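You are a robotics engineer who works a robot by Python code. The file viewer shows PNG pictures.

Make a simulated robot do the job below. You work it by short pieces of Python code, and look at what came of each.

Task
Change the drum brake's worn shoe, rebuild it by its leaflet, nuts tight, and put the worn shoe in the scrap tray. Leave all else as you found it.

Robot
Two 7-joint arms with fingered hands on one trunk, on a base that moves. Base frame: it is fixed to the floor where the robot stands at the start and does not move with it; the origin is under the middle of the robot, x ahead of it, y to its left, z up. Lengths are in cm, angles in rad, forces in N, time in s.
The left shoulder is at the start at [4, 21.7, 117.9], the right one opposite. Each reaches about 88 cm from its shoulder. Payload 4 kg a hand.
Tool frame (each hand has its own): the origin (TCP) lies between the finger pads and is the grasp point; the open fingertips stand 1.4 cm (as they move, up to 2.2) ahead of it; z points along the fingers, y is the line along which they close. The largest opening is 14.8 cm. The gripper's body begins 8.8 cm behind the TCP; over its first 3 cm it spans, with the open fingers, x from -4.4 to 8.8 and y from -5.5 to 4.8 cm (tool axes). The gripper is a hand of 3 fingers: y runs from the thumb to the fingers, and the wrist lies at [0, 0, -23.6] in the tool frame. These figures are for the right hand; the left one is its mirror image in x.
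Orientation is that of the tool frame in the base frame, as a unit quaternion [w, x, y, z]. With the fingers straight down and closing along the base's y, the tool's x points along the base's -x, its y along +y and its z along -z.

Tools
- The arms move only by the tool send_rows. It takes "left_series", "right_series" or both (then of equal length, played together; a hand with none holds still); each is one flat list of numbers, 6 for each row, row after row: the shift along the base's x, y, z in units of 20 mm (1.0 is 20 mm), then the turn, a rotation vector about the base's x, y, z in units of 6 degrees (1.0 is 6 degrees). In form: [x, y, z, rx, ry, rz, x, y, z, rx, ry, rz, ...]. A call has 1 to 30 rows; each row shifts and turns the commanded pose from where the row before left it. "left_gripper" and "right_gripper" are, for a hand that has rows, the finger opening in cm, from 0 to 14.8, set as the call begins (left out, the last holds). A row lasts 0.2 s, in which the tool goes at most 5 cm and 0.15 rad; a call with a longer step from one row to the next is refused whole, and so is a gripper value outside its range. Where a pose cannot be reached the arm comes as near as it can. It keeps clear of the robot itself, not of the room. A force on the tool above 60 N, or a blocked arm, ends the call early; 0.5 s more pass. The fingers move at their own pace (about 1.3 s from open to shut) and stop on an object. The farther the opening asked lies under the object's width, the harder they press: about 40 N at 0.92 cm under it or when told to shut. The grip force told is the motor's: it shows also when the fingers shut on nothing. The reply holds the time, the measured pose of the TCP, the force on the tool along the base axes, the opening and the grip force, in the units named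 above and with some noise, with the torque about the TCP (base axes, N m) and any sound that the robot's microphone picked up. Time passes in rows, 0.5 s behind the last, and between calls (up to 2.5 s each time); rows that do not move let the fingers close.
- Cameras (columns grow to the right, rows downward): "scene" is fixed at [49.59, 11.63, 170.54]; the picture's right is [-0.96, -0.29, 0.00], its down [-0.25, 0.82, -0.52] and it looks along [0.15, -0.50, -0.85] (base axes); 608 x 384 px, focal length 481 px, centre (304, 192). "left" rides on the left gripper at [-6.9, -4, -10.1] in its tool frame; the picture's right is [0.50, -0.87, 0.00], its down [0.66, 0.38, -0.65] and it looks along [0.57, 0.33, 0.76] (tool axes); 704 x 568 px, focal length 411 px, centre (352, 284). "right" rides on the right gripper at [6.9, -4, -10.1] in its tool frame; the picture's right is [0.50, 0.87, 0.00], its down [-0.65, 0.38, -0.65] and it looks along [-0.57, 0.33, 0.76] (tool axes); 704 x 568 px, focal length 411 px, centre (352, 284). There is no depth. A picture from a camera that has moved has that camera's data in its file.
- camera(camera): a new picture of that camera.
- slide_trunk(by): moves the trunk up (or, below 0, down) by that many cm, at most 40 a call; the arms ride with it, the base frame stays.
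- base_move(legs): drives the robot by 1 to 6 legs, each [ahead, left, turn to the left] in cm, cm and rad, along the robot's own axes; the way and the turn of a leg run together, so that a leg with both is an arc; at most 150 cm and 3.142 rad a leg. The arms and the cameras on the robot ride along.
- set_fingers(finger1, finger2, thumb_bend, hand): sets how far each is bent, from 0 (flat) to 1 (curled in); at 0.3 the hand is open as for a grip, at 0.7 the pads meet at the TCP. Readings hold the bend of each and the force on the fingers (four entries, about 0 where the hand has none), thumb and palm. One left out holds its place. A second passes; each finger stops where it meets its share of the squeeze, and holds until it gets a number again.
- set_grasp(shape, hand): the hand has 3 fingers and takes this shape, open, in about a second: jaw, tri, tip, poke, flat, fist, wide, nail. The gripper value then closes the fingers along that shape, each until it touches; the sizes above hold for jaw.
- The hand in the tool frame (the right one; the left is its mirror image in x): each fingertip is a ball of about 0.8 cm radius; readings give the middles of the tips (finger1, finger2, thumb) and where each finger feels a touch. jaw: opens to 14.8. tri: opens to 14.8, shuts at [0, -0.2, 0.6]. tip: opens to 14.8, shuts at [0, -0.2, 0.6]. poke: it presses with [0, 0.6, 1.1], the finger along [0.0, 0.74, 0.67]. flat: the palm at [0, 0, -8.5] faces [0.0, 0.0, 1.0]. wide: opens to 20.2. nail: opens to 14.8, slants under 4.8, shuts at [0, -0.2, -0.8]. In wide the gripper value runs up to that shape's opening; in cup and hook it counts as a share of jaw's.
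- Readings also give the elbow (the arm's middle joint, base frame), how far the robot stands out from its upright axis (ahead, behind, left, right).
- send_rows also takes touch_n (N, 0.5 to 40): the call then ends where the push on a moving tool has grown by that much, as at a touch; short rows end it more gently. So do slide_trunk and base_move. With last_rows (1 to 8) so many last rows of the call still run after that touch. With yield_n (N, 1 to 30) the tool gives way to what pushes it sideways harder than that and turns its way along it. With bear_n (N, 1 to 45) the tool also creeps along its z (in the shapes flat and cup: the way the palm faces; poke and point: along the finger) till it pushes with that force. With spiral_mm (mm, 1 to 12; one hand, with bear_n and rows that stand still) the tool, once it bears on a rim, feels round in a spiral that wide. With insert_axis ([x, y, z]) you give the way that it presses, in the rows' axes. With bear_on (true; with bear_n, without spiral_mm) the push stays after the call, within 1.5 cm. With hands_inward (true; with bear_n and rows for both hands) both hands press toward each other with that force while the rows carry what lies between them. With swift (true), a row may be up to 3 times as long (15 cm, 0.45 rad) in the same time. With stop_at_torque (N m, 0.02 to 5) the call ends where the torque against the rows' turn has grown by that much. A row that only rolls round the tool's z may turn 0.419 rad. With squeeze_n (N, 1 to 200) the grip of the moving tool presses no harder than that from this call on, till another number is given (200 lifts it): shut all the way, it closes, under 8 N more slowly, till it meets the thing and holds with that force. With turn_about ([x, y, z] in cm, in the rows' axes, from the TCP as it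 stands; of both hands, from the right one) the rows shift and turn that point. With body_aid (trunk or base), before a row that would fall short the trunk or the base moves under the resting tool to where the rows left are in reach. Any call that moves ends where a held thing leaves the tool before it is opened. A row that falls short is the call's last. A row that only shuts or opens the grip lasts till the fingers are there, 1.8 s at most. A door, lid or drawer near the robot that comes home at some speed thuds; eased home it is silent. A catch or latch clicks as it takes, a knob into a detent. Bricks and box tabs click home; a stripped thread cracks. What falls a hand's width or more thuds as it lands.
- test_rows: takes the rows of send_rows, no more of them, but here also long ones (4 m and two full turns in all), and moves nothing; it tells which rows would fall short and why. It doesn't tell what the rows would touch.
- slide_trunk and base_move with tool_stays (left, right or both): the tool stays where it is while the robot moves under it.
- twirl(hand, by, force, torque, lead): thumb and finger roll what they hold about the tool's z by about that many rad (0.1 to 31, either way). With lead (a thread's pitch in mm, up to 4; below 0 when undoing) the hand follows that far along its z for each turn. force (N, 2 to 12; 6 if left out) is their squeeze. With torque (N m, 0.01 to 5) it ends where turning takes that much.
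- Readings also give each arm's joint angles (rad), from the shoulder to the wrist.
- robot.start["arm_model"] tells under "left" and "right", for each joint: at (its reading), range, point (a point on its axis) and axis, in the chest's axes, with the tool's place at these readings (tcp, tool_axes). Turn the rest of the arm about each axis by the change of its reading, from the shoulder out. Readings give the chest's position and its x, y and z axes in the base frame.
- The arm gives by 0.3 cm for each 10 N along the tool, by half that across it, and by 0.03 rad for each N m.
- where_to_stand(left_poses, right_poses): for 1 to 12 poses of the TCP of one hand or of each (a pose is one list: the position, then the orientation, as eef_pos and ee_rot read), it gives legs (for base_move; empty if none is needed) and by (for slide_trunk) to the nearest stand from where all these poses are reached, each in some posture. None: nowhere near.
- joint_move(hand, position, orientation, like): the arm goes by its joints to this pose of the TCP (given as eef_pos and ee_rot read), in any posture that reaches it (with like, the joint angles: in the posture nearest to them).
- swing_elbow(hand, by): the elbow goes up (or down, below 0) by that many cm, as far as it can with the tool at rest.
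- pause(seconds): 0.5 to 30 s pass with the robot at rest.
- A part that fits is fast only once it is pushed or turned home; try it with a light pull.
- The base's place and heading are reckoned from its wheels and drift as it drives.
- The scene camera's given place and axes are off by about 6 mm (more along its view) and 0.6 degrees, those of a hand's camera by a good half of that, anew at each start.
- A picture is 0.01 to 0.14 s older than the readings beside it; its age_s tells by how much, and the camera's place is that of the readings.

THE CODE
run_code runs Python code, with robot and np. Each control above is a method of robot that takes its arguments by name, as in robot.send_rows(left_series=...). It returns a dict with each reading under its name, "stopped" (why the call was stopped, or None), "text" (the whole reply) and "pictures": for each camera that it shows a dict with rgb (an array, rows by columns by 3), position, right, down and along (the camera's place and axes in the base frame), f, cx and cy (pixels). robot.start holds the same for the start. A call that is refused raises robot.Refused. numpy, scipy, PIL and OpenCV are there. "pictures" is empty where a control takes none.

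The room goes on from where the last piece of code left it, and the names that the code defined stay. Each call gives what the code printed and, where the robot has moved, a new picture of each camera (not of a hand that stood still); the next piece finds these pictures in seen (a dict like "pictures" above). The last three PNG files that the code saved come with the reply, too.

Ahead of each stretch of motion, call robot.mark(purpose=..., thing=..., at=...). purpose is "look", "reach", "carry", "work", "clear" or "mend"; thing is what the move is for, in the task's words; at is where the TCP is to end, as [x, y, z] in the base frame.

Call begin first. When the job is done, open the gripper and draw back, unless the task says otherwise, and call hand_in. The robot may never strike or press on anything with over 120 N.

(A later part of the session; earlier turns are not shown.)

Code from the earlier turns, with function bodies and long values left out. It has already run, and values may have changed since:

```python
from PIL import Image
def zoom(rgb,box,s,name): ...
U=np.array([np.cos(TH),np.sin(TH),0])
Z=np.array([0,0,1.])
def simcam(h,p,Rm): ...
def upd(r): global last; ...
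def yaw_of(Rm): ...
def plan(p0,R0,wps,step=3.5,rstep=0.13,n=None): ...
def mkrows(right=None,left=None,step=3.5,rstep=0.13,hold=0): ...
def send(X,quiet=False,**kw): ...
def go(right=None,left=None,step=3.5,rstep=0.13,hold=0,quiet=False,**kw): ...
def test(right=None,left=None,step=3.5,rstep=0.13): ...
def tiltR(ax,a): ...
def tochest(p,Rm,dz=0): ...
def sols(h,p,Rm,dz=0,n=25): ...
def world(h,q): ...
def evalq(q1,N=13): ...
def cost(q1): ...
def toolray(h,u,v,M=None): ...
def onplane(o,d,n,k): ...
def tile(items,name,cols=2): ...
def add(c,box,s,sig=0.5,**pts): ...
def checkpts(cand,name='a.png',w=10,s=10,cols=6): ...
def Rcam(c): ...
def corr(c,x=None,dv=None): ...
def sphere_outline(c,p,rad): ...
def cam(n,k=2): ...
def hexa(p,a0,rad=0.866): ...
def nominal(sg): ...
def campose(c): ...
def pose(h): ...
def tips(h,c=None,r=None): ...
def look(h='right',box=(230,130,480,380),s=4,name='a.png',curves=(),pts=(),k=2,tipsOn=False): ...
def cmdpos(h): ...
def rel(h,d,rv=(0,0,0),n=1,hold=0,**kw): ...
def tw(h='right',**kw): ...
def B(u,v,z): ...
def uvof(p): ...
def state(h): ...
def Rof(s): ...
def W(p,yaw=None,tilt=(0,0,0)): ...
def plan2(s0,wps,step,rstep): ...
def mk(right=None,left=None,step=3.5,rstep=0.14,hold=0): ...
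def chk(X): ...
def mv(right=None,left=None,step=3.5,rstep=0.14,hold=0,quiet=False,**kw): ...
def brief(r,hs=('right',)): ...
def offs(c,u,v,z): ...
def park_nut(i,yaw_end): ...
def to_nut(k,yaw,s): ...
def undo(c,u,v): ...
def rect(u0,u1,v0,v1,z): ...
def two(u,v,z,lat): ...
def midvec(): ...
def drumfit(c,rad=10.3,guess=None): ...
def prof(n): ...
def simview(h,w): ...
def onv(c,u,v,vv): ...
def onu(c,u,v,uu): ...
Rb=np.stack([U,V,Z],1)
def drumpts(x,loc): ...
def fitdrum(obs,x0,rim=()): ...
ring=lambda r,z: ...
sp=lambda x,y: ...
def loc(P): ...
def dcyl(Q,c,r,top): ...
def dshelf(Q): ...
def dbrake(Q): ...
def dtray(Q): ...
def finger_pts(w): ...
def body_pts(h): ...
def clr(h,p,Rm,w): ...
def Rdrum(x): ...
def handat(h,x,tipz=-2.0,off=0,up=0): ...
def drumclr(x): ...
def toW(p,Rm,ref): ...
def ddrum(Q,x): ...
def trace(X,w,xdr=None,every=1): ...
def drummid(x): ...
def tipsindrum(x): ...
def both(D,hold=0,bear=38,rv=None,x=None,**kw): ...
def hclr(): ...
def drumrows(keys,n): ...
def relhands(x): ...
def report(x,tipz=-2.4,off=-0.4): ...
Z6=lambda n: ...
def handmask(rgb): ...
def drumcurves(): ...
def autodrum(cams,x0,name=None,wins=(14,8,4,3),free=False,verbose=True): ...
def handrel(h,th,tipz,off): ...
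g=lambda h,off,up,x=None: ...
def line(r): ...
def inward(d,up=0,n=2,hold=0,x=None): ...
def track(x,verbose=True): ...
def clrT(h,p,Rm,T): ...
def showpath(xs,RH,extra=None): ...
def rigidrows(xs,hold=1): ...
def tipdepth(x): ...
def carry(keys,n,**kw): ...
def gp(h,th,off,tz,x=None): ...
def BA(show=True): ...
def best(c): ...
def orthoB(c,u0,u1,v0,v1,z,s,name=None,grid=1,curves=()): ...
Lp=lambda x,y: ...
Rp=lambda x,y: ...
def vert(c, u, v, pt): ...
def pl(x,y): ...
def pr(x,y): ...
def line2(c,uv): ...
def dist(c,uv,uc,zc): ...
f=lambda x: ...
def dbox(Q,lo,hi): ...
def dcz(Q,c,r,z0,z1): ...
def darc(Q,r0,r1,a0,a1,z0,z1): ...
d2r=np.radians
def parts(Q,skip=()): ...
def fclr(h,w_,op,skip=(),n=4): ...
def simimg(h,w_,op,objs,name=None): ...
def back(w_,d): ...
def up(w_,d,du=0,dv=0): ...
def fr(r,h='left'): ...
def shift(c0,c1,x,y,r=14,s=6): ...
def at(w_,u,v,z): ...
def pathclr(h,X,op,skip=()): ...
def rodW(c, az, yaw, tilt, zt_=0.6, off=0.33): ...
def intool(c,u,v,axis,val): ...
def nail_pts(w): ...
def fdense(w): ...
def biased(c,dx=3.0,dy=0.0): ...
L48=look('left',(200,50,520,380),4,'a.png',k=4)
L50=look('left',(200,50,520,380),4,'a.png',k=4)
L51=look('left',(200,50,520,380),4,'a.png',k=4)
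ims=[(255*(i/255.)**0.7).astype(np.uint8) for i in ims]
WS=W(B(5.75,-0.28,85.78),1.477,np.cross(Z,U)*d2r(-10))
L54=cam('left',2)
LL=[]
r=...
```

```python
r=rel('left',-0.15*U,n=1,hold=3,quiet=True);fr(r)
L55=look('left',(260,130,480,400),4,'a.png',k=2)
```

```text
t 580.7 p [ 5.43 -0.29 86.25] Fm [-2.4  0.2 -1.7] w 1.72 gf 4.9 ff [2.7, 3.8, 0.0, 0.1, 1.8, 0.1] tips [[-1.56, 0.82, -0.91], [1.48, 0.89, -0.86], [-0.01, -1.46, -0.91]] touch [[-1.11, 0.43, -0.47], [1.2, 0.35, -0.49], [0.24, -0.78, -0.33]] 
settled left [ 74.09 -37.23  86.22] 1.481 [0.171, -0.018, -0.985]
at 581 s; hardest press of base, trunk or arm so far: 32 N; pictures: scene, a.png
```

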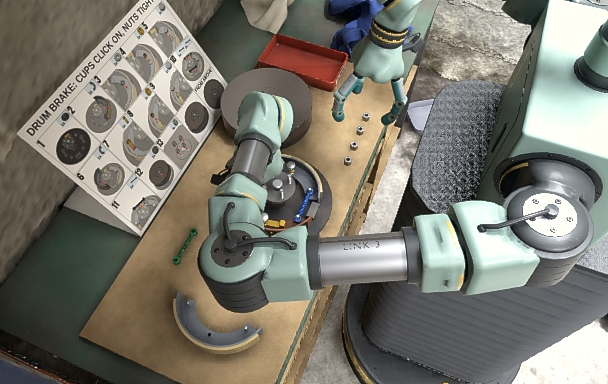

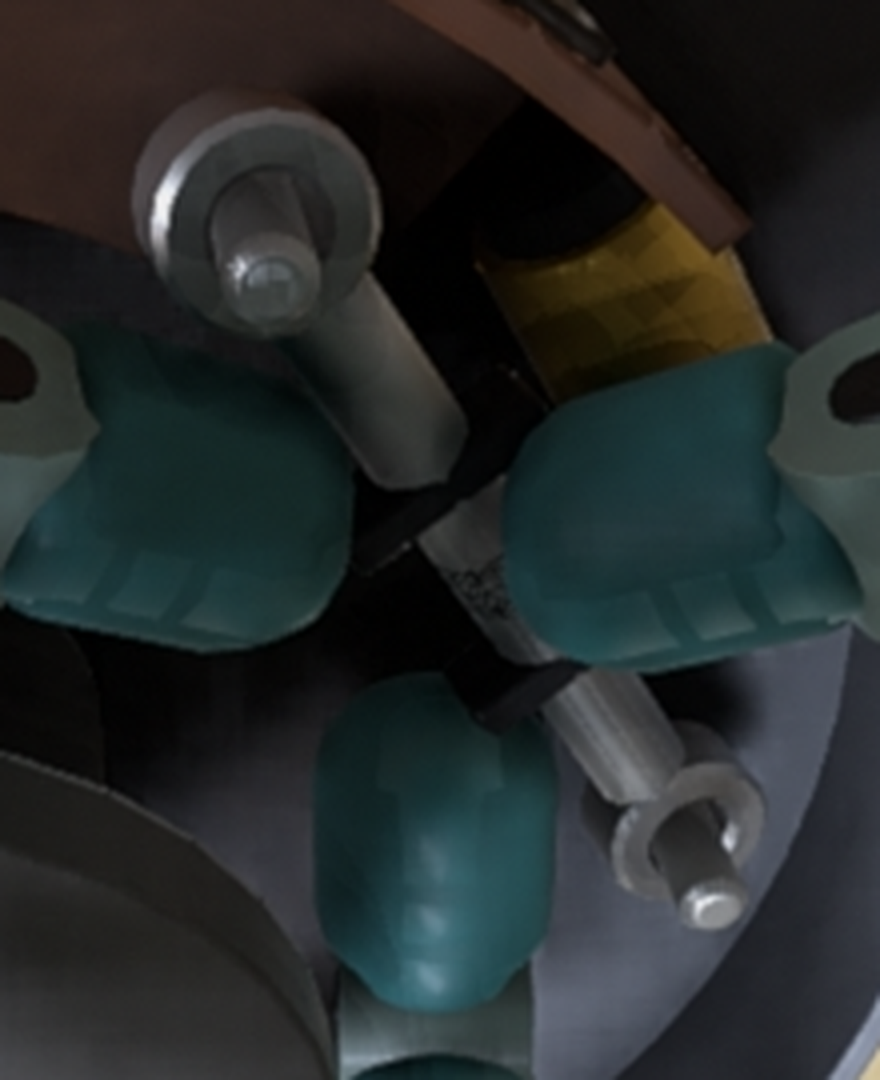

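```python
def Fb(r,h='left'): return Rb.T@np.array(r.get(h+'_mean force',r[h+'_force']))
r=rel('left',-0.25*U,n=1,hold=3,quiet=True);fr(r)
LL=[cam('left',2)]
for i in range(3):
    F=Fb(r);du=np.clip(F[0]*0.07,-0.12,0.12)
    r=rel('left',du*U+0.3*Z,n=1,hold=3,quiet=True);fr(r);LL.append(cam('left',2))
    if r['stopped']: break
tile([(c,(260,130,480,400),3) for c in LL],'a.png')
```

```text
t 582.0 p [ 5.43 -0.22 86.39] Fm [ 0.3 -0.  -1. ] w 1.71 gf 3.4 ff [1.2, 2.6, 0.0, 0.0, 2.8, 0.0] tips [[-1.56, 0.82, -0.91], [1.58, 0.78, -0.76], [0.02, -1.43, -0.8]] touch [[-1.1, 0.24, -0.3], [1.29, 0.33, -0.3], [0.25, -0.9, -0.23]] 
t 582.8 p [ 5.37 -0.18 86.47] Fm [-0.3  0.1 -1.4] w 1.72 gf 3.8 ff [1.8, 3.3, 0.0, 0.0, 2.3, 0.1] tips [[-1.56, 0.82, -0.91], [1.58, 0.78, -0.76], [0.02, -1.43, -0.8]] touch [[-1.05, 0.34, -0.28], [1.3, 0.29, -0.17], [0.1, -0.91, -0.25]] 
t 584.4 p [ 5.29 -0.29 86.96] Fm [ 0.  -0.5 -0.6] w 1.42 gf 5.1 ff [2.8, 3.6, 0.1, 0.1, 0.0, 0.0] tips [[-1.43, 0.71, -0.89], [1.57, 0.8, -0.81], [0.04, -0.98, -0.97]] touch [[-1.19, 0.2, -0.08], [1.15, 0.19, -0.04], None] stopped in row 4 (left hand): the held thing left the tool; the commanded pose is now the measured one
at 584 s; hardest press of base, trunk or arm so far: 32 N; pictures: scene, left, a.png
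```

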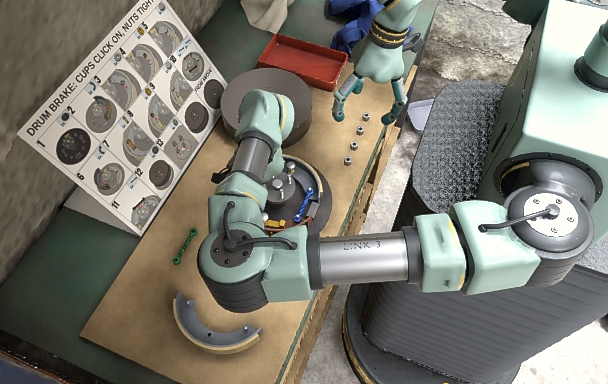

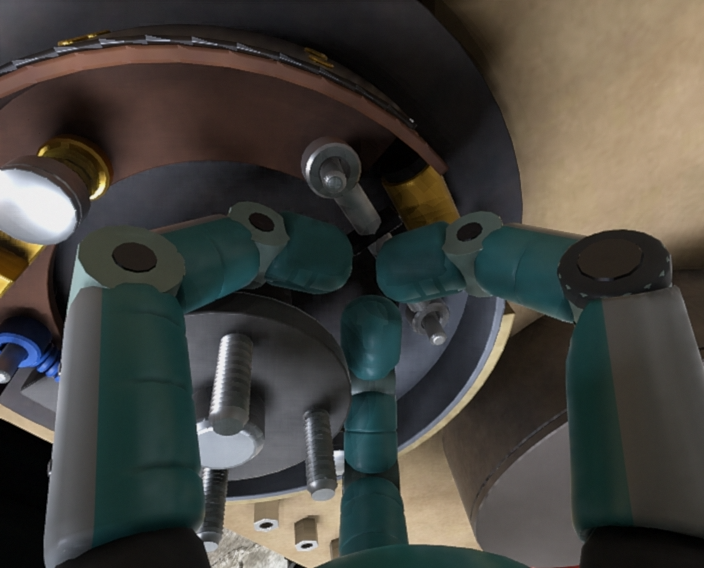

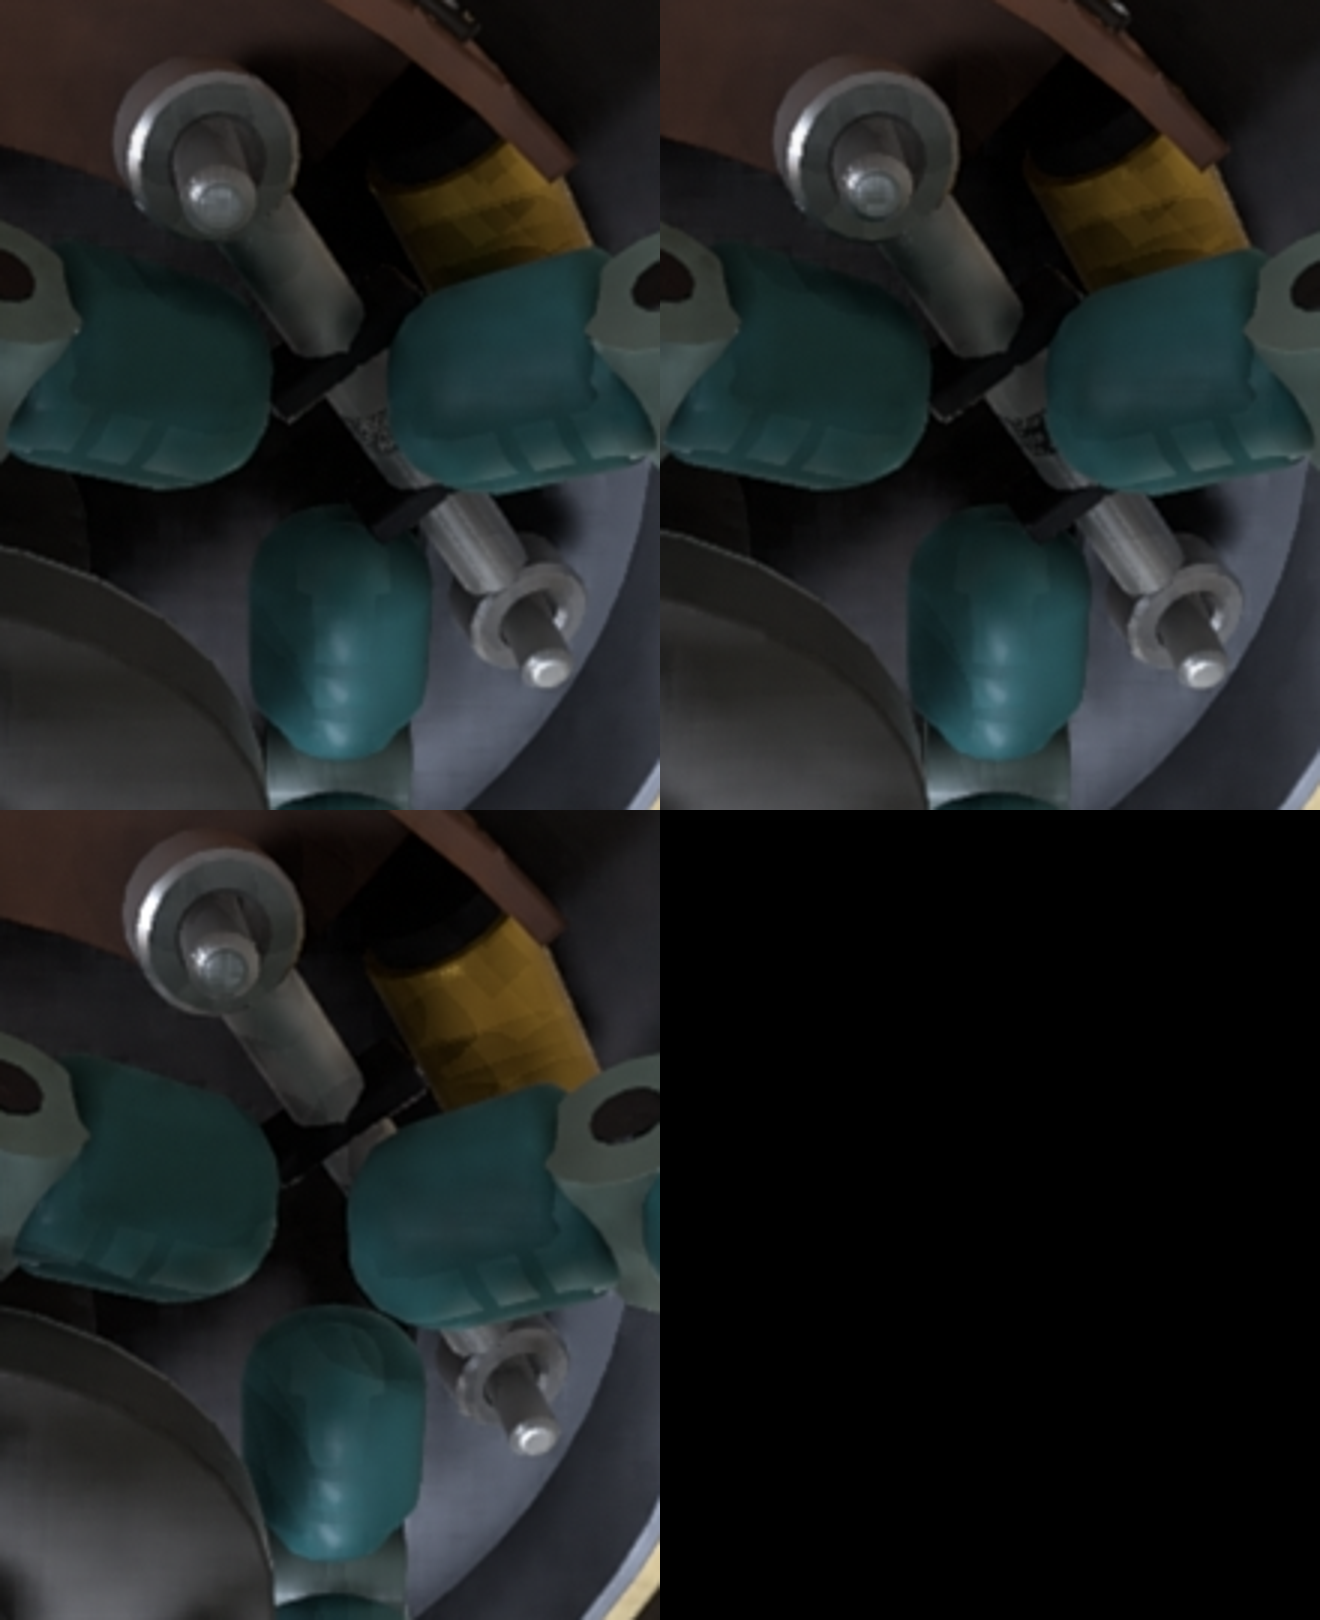

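```python
WS=W(B(5.52,-0.28,85.62),1.477,np.cross(Z,U)*d2r(-9))
robot.mark(purpose='mend',thing='adjuster strut',at=WS[:3].tolist())
r=rel('left',0.2*U,hold=1,left_gripper=3.0,quiet=True);fr(r)
r=mv(left=[up(WS,0.6,0.05),WS],step=0.3,hold=1,touch_n=3,quiet=True);fr(r);print(uvof(state('left')[:3]))
L56=cam('left',2)
r=rel('left',[0,0,0],hold=3,left_gripper=0,squeeze_n=8,quiet=True);fr(r)
L57=cam('left',2)
tile([(c,(260,130,480,400),3) for c in (L56,L57)],'a.png')
```

```text
t 585.5 p [ 5.58 -0.27 86.73] Fm [-0.2 -0.3 -0.5] w 2.85 gf 0.0 ff [0.0, 0.0, 0.0, 0.0, 0.1, 0.0] tips [[-2.02, 1.25, -0.82], [1.95, 1.09, -0.81], [0.03, -2.28, -0.81]] touch None 
t 587.0 p [ 5.52 -0.18 85.63] Fm [0.5 1.3 1. ] w 2.9 gf 0.0 ff [0.0, 0.0, 0.0, 0.1, 1.0, 0.1] tips [[-2.02, 1.25, -0.82], [2.07, 1.2, -0.77], [0.03, -2.28, -0.81]] touch [None, None, [0.06, -2.26, -0.02]] 
[ 5.53 -0.25 85.59]
t 588.6 p [ 5.31 -0.37 85.69] Fm [-0.7 -0.1  0.4] w 1.59 gf 5.2 ff [3.4, 3.3, 0.1, 0.0, 3.4, 0.0] tips [[-0.98, 0.84, -0.97], [0.99, 0.79, -1.01], [-0.01, -1.62, -0.99]] touch [[-1.06, 0.19, -0.72], [0.84, 0.28, -0.71], [0.01, -1.04, -0.61]]
at 589 s; hardest press of base, trunk or arm so far: 32 N; pictures: scene, left, a.png
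```

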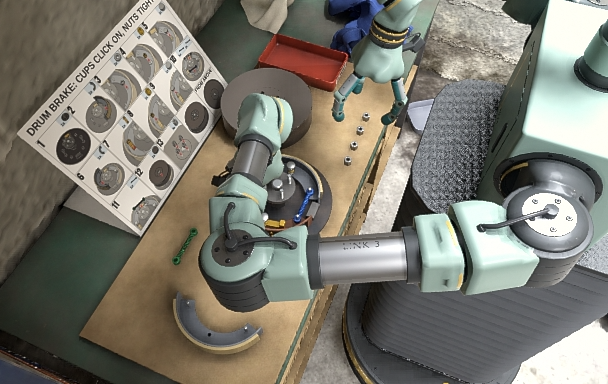

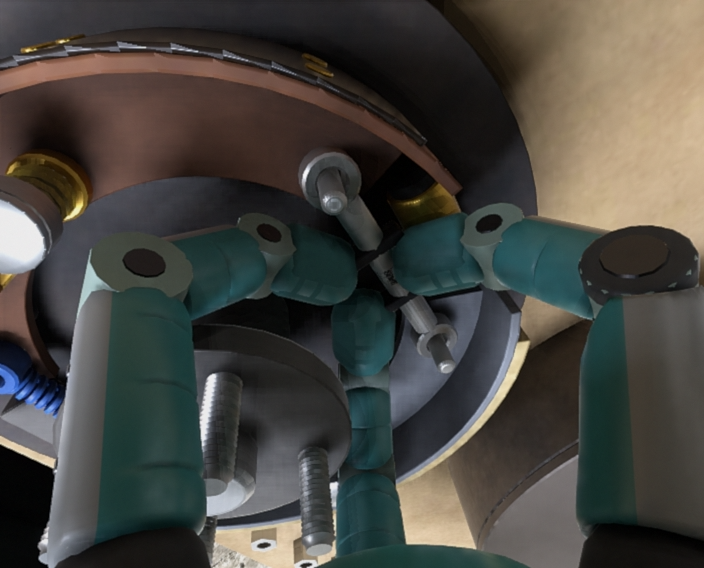

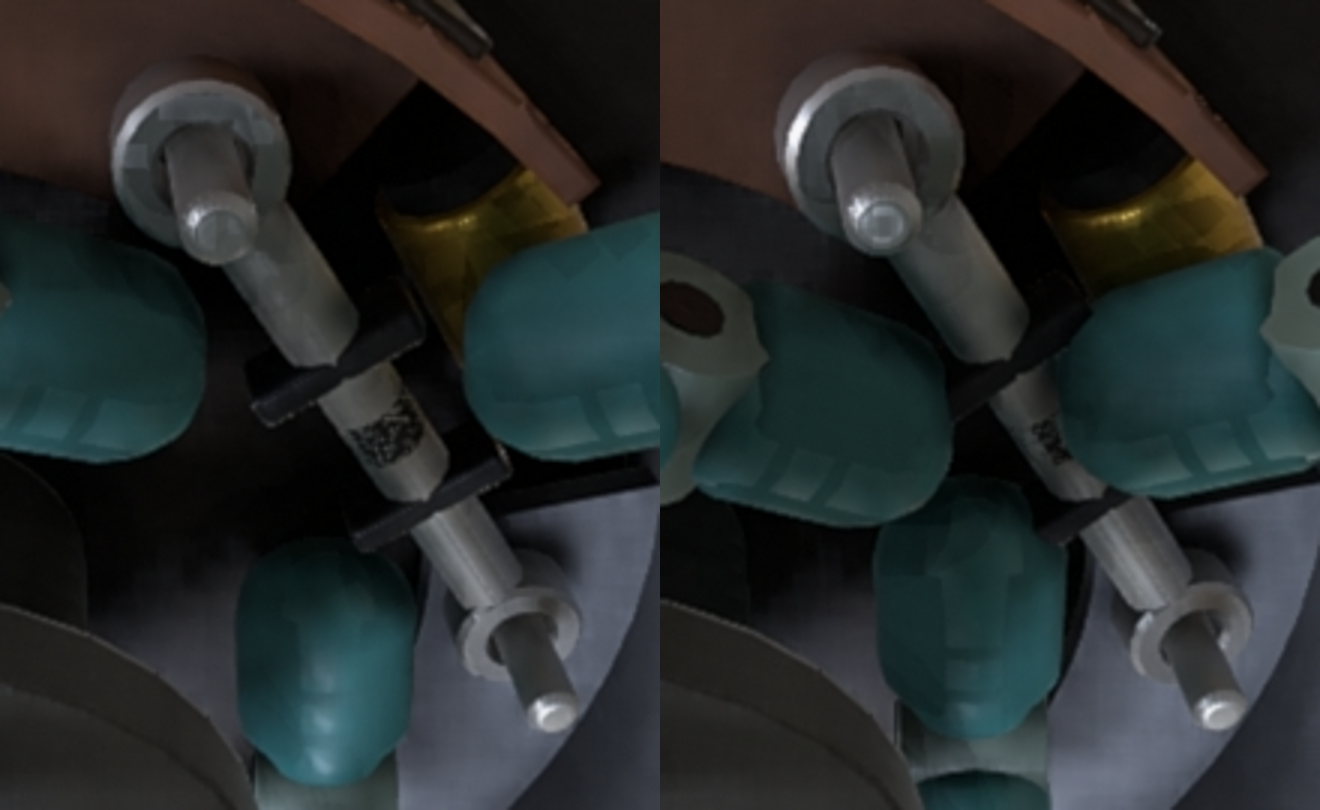

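```python
r=upd(robot.pause(seconds=0.7));fr(r)
L57=look('left',(260,130,480,400),4,'a.png',k=2)
print(uvof(state('left')[:3]))
```

```text
t 589.4 p [ 5.32 -0.37 85.69] Fm [-2.  -0.5  0.1] w 1.59 gf 4.9 ff [3.4, 3.2, 0.0, 0.0, 3.2, 0.0] tips [[-0.98, 0.84, -0.97], [0.99, 0.79, -1.01], [-0.01, -1.62, -0.99]] touch [[-1.02, 0.19, -0.72], [0.97, 0.11, -0.69], [-0.05, -0.98, -0.63]] 
settled left [ 73.87 -37.29  85.6 ] 1.478 [0.159, -0.013, -0.987]
[ 5.47 -0.24 85.52]
at 589 s; hardest press of base, trunk or arm so far: 32 N; pictures: scene, a.png
```

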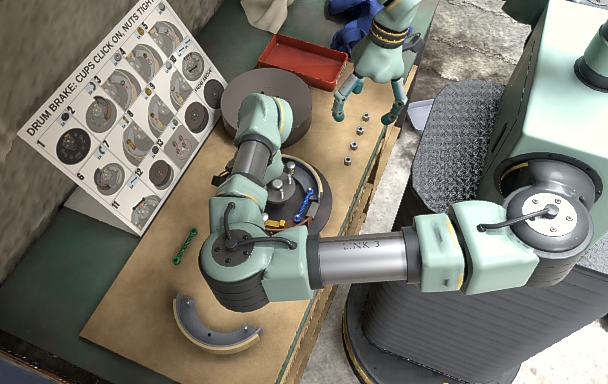

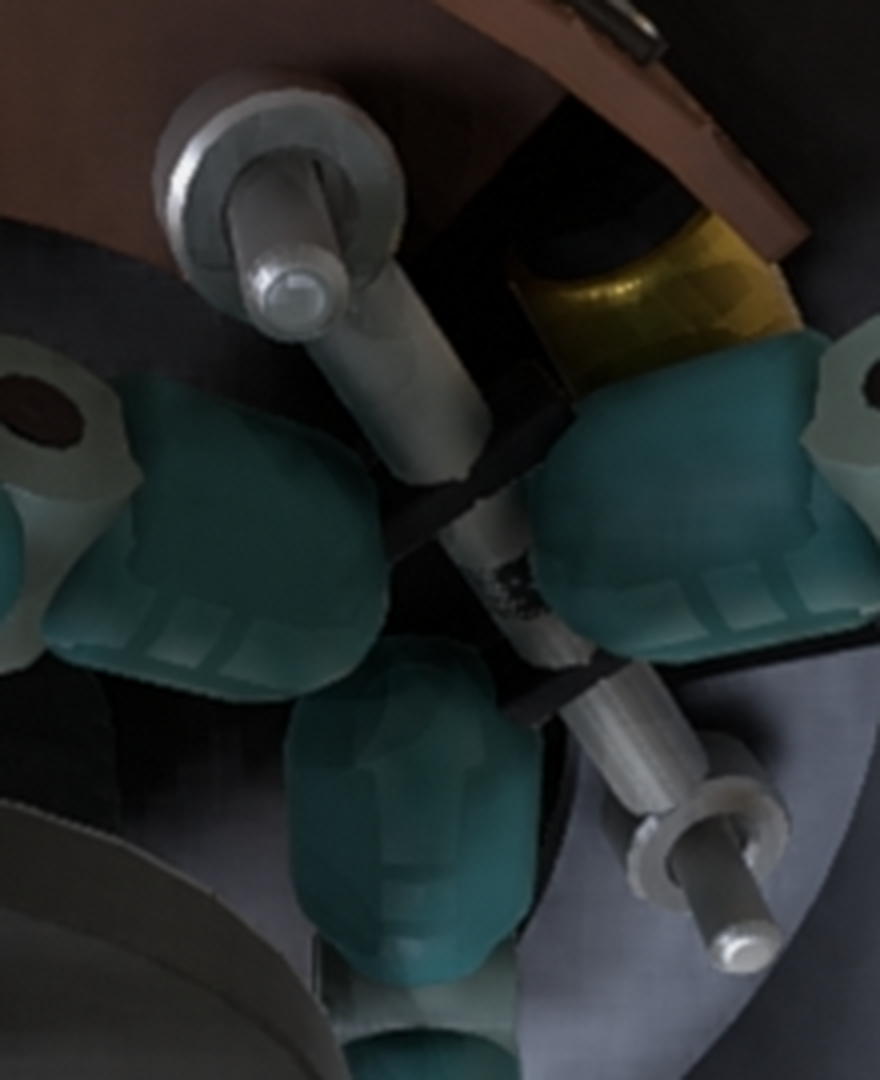

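```python
WS=W(B(5.93,-0.30,85.72),1.477,np.cross(Z,U)*d2r(-7))
print([fclr('left',up(WS,d),o,n=3) for d,o in ((0,-3.4),(1,-2.3),(2,-2.3),(3,-2.3))])
robot.mark(purpose='mend',thing='adjuster strut',at=WS[:3].tolist())
r=rel('left',0.15*Z,hold=1,left_gripper=3.4,quiet=True);fr(r)
r=mv(left=[up(WS,0.12),WS],step=0.3,hold=1,touch_n=3,quiet=True);fr(r);print(uvof(state('left')[:3]))
L56=cam('left',2)
r=rel('left',[0,0,0],hold=5,left_gripper=0,squeeze_n=8,quiet=True);fr(r)
L57=cam('left',2)
tile([(c,(260,130,480,400),3) for c in (L56,L57)],'a.png')
```

```text
[[('webR', -0.48), ('webL', -0.29), ('wcyl', -0.1)], [('pins', 0.33), ('webR', 0.41), ('flange', 0.45)], [('flange', 0.27), ('pins', 0.52), ('studs', 0.94)], [('flange', 0.24), ('studs', 0.94), ('pins', 1.15)]]
t 590.3 p [ 5.42 -0.23 85.78] Fm [0.5 0.2 0. ] w 3.29 gf 0.1 ff [0.1, 0.1, 0.1, 0.0, 0.1, 0.1] tips [[-2.17, 1.23, -0.89], [2.21, 1.27, -0.83], [-0.03, -2.54, -0.79]] touch None 
t 591.9 p [ 5.87 -0.31 85.72] Fm [-0.1 -2.   1. ] w 3.39 gf 0.1 ff [0.0, 0.0, 0.1, 0.0, 1.3, 0.1] tips [[-2.17, 1.23, -0.89], [2.21, 1.27, -0.83], [-0.03, -2.54, -0.79]] touch [None, None, [-0.03, -1.99, -0.14]] 
[ 5.9  -0.3  85.73]
t 594.6 p [ 5.86 -0.33 85.69] Fm [-0.4  0.2  0.6] w 1.77 gf 7.2 ff [4.6, 4.5, 0.0, 0.0, 3.4, 0.0] tips [[-1.71, 0.83, -0.94], [1.77, 1.01, -0.87], [0.03, -1.11, -0.89]] touch [[-1.13, 0.58, -0.8], [1.18, 0.68, -0.78], [-0.02, -0.6, -0.63]]
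at 595 s; hardest press of base, trunk or arm so far: 32 N; pictures: scene, left, a.png
```

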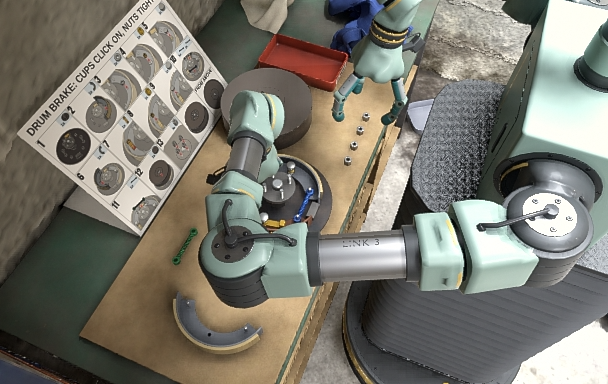

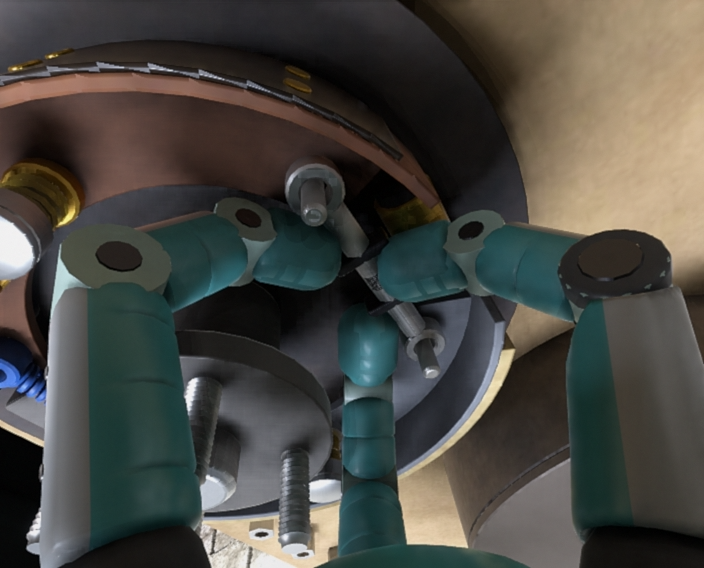

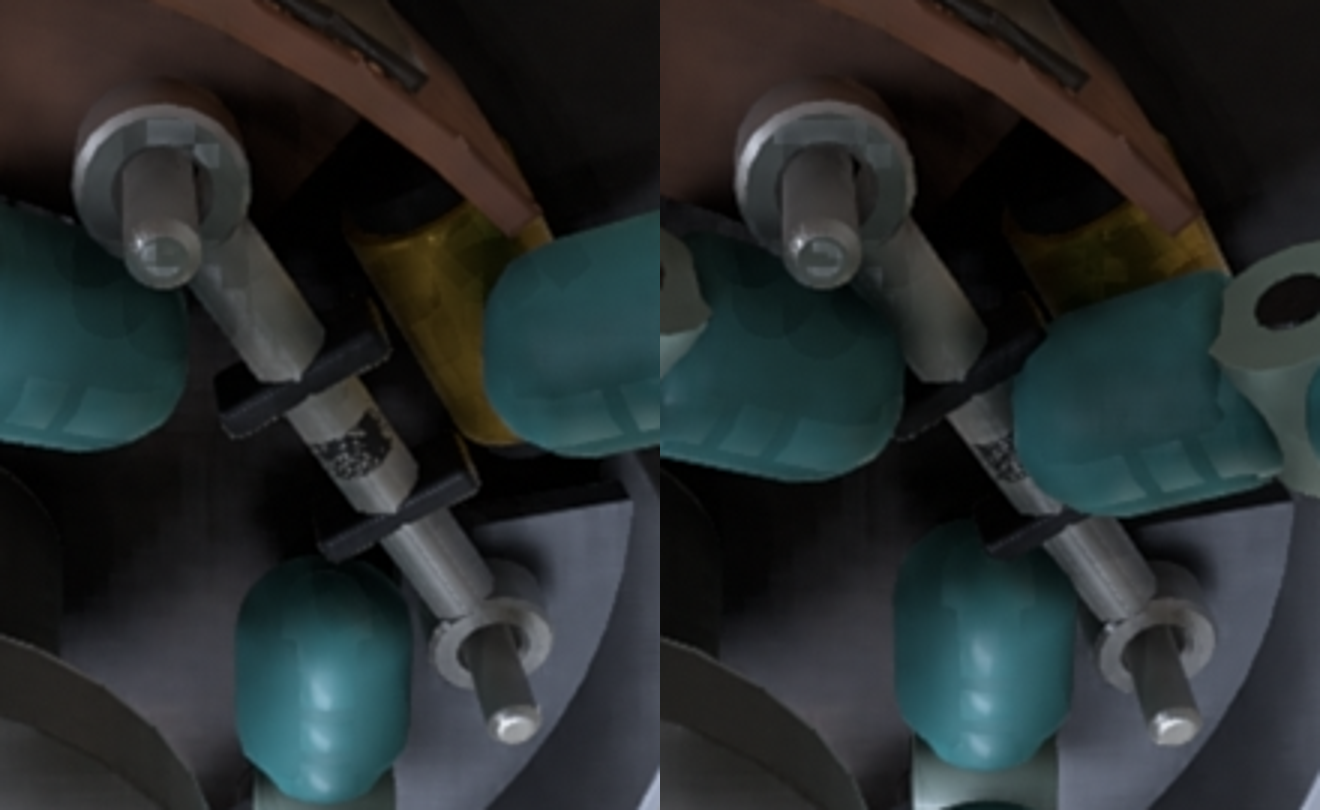

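```python
robot.mark(purpose='work',thing='adjuster strut',at=(WS[:3]+Z*2.0).tolist())
LL=[]
r=rel('left',-0.15*U+0.2*Z,n=1,hold=2,quiet=True);fr(r);LL.append(cam('left',2))
for i in range(3):
    F=Fb(r)
    if r['stopped'] or F[2]<-1.8: break
    du=np.clip(F[0]*0.08,-0.15,0.15) if abs(F[0])>0.7 else 0
    r=rel('left',du*U+(0.35+0.15*i)*Z,n=1,hold=2,quiet=True);fr(r);LL.append(cam('left',2))
tile([(c,(260,130,480,400),3) for c in LL],'a.png')
```

```text
t 595.4 p [ 5.72 -0.27 86.09] Fm [ 0.  -0.1  0.2] w 1.68 gf 7.7 ff [4.5, 4.9, 0.1, 0.0, 4.7, 0.0] tips [[-1.53, 0.92, -0.89], [1.61, 0.88, -0.91], [0.01, -1.25, -0.87]] touch [[-1.25, 0.42, -0.82], [1.13, 0.43, -0.76], [0.09, -0.61, -0.38]] 
t 596.1 p [ 5.8  -0.25 86.15] Fm [ 0.2 -0.4 -1.6] w 1.64 gf 7.6 ff [4.9, 5.2, 0.1, 0.1, 4.7, 0.0] tips [[-1.53, 0.92, -0.89], [1.61, 0.88, -0.91], [0.01, -1.25, -0.87]] touch [[-1.14, 0.59, -0.82], [1.24, 0.54, -0.77], [0.0, -0.58, -0.36]] 
t 596.8 p [ 5.68 -0.3  86.75] Fm [-0.4  0.  -1.9] w 1.59 gf 8.4 ff [7.5, 4.1, 0.0, 0.0, 9.0, 0.0] tips [[-1.39, 1.04, -0.92], [1.49, 0.88, -0.96], [0.0, -1.06, -0.89]] touch [[-1.25, 0.47, -0.34], [1.02, 0.54, -0.64], [0.12, -0.78, -0.43]]
at 597 s; hardest press of base, trunk or arm so far: 32 N; pictures: scene, left, a.png
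```

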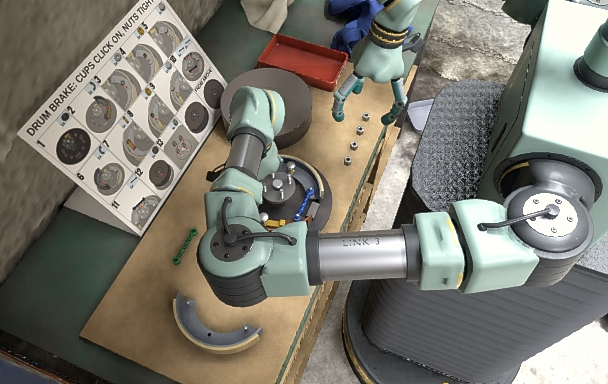

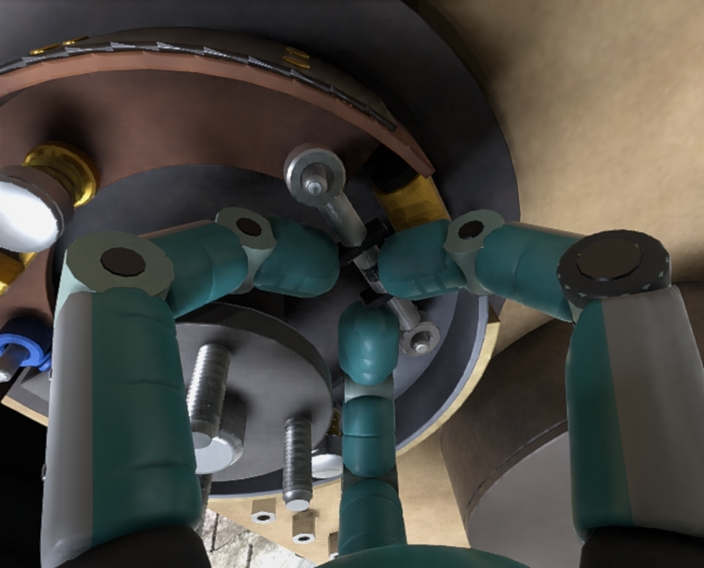

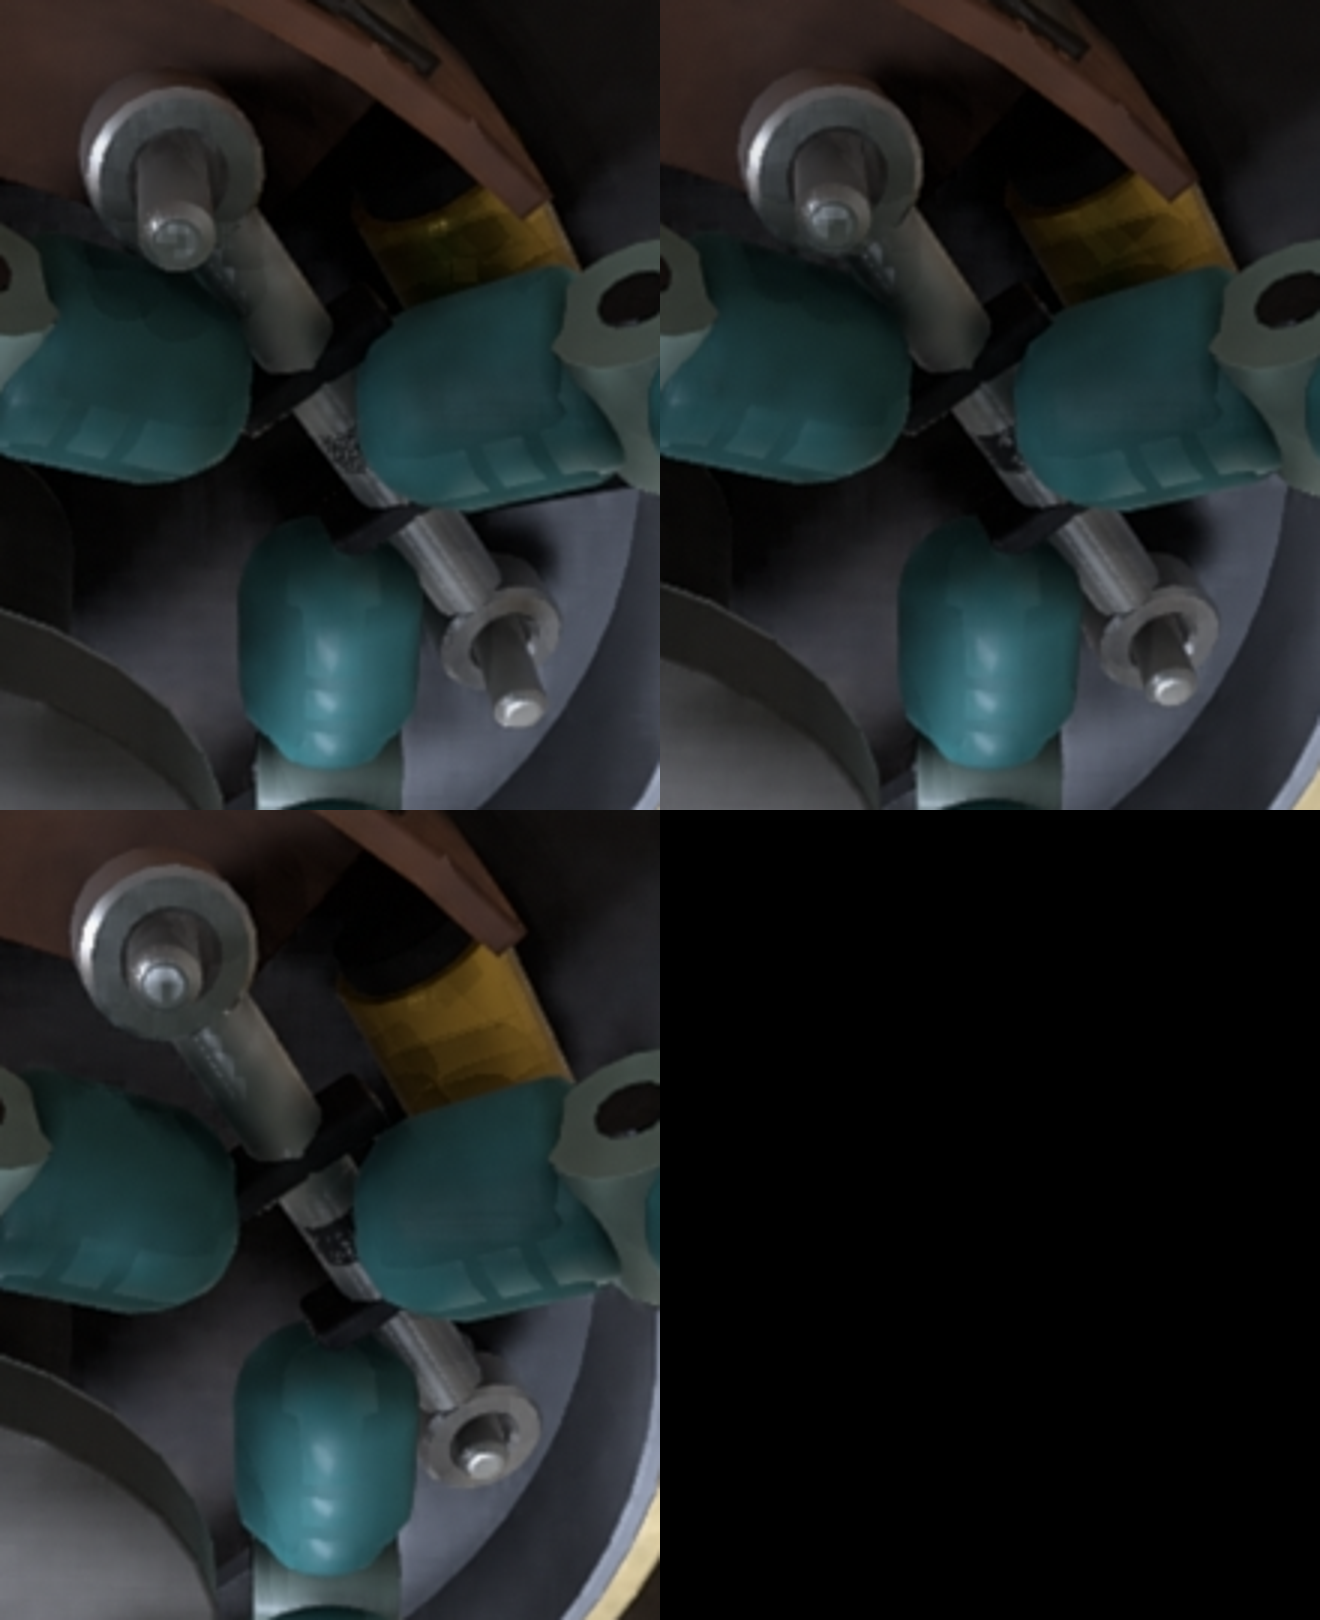

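```python
L58=cam('left',8);R58=cam('right',4)
def bright(c,g=0.5):
    d=dict(c);d['rgb']=255*(np.asarray(c['rgb'])/255.)**g;return d
zoom(bright(L58)['rgb'],(270,135,470,375),5.5,'a.png')
zoom(bright(R58,0.7)['rgb'],(235,240,335,320),10,'b.png')
```

```text
at 597 s; hardest press of base, trunk or arm so far: 32 N; pictures: a.png, b.png
```

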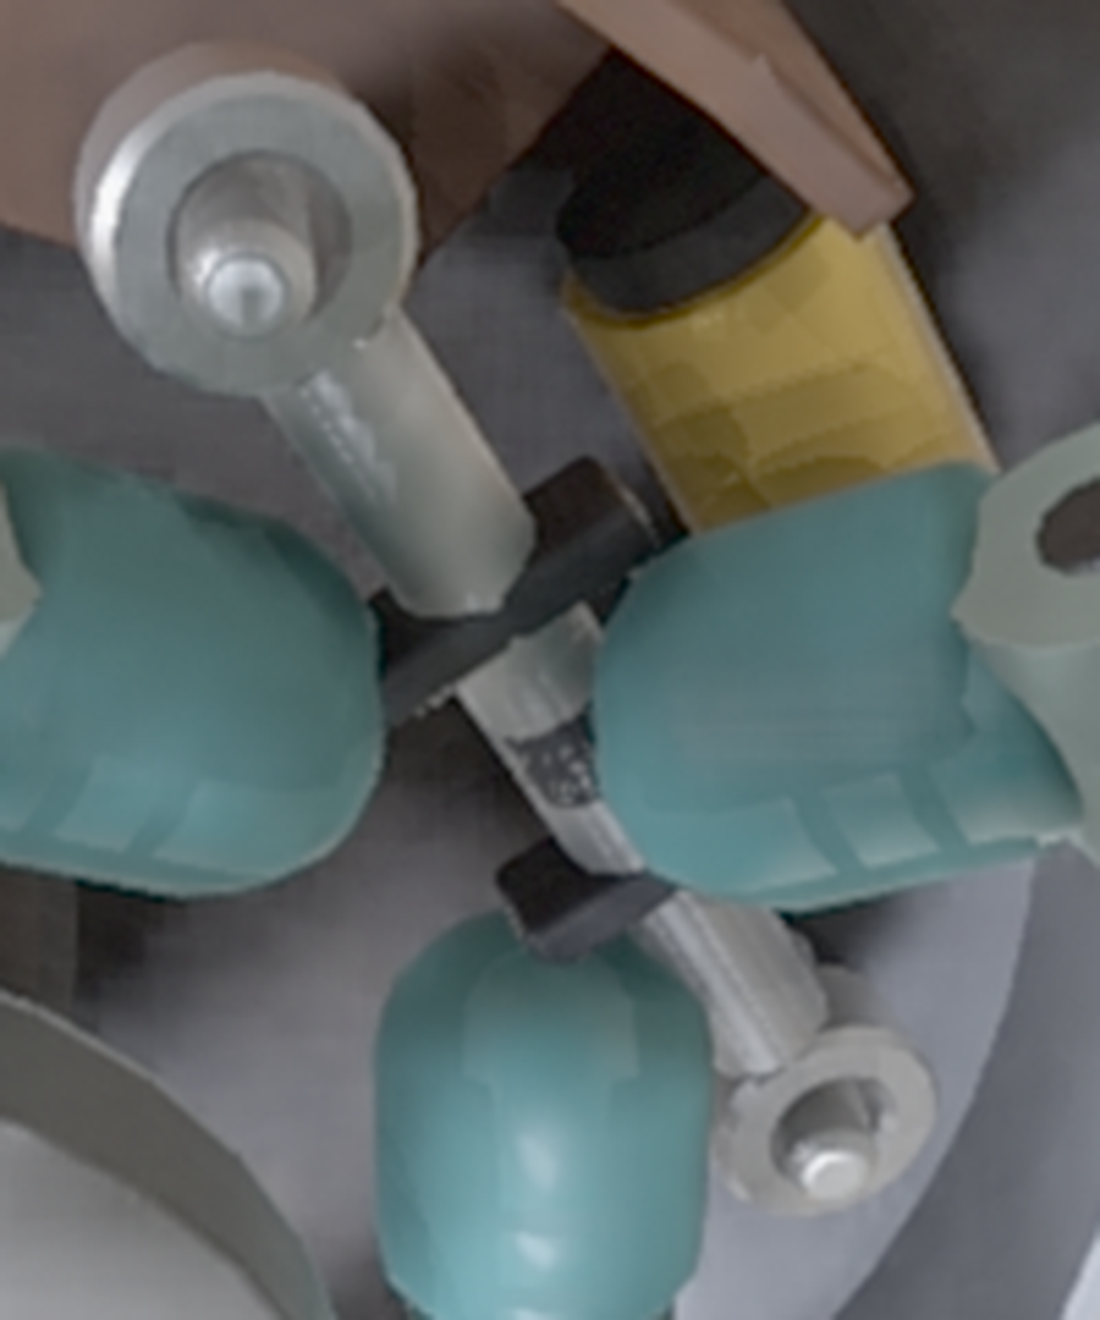

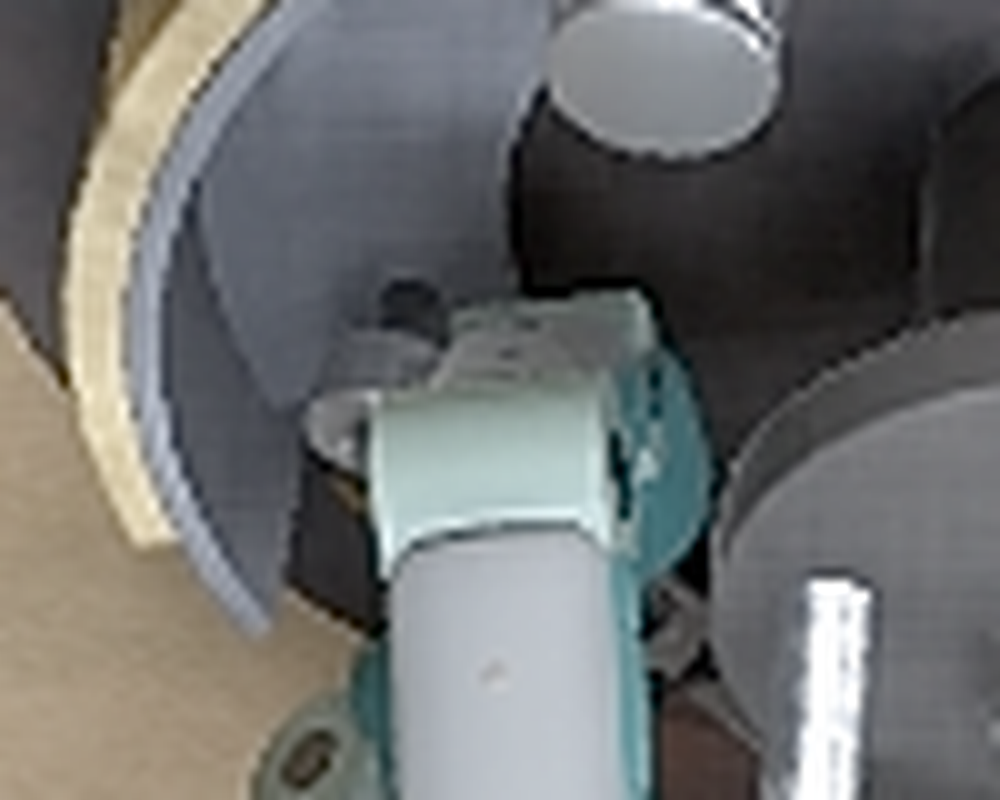

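```python
s0=state('left');Rm=Rof(s0)
ax=(Rm@np.array([0,-0.25,-0.3])).tolist()
r=rel('left',0.45*Z,rv=np.cross(Z,U)*d2r(-3),n=2,hold=2,quiet=True,turn_about=ax);fr(r)
L59=cam('left',4);R59=cam('right',4)
tile([(bright(c,0.6),(270,135,470,375),3.3) for c in (L58,L59)],'a.png')
zoom(bright(R59,0.7)['rgb'],(235,240,335,320),8,'b.png')
```

```text
t 597.7 p [ 5.59 -0.33 87.31] Fm [-0.9  0.7 -0.5] w 1.59 gf 8.4 ff [8.2, 2.8, 0.0, 0.0, 7.3, 0.0] tips [[-1.45, 0.99, -0.92], [1.44, 0.81, -0.91], [-0.03, -1.29, -0.79]] touch [[-1.36, 0.44, -0.44], [0.96, 0.36, -0.69], [-0.16, -0.64, -0.28]]
at 598 s; hardest press of base, trunk or arm so far: 32 N; pictures: scene, left, a.png, b.png
```

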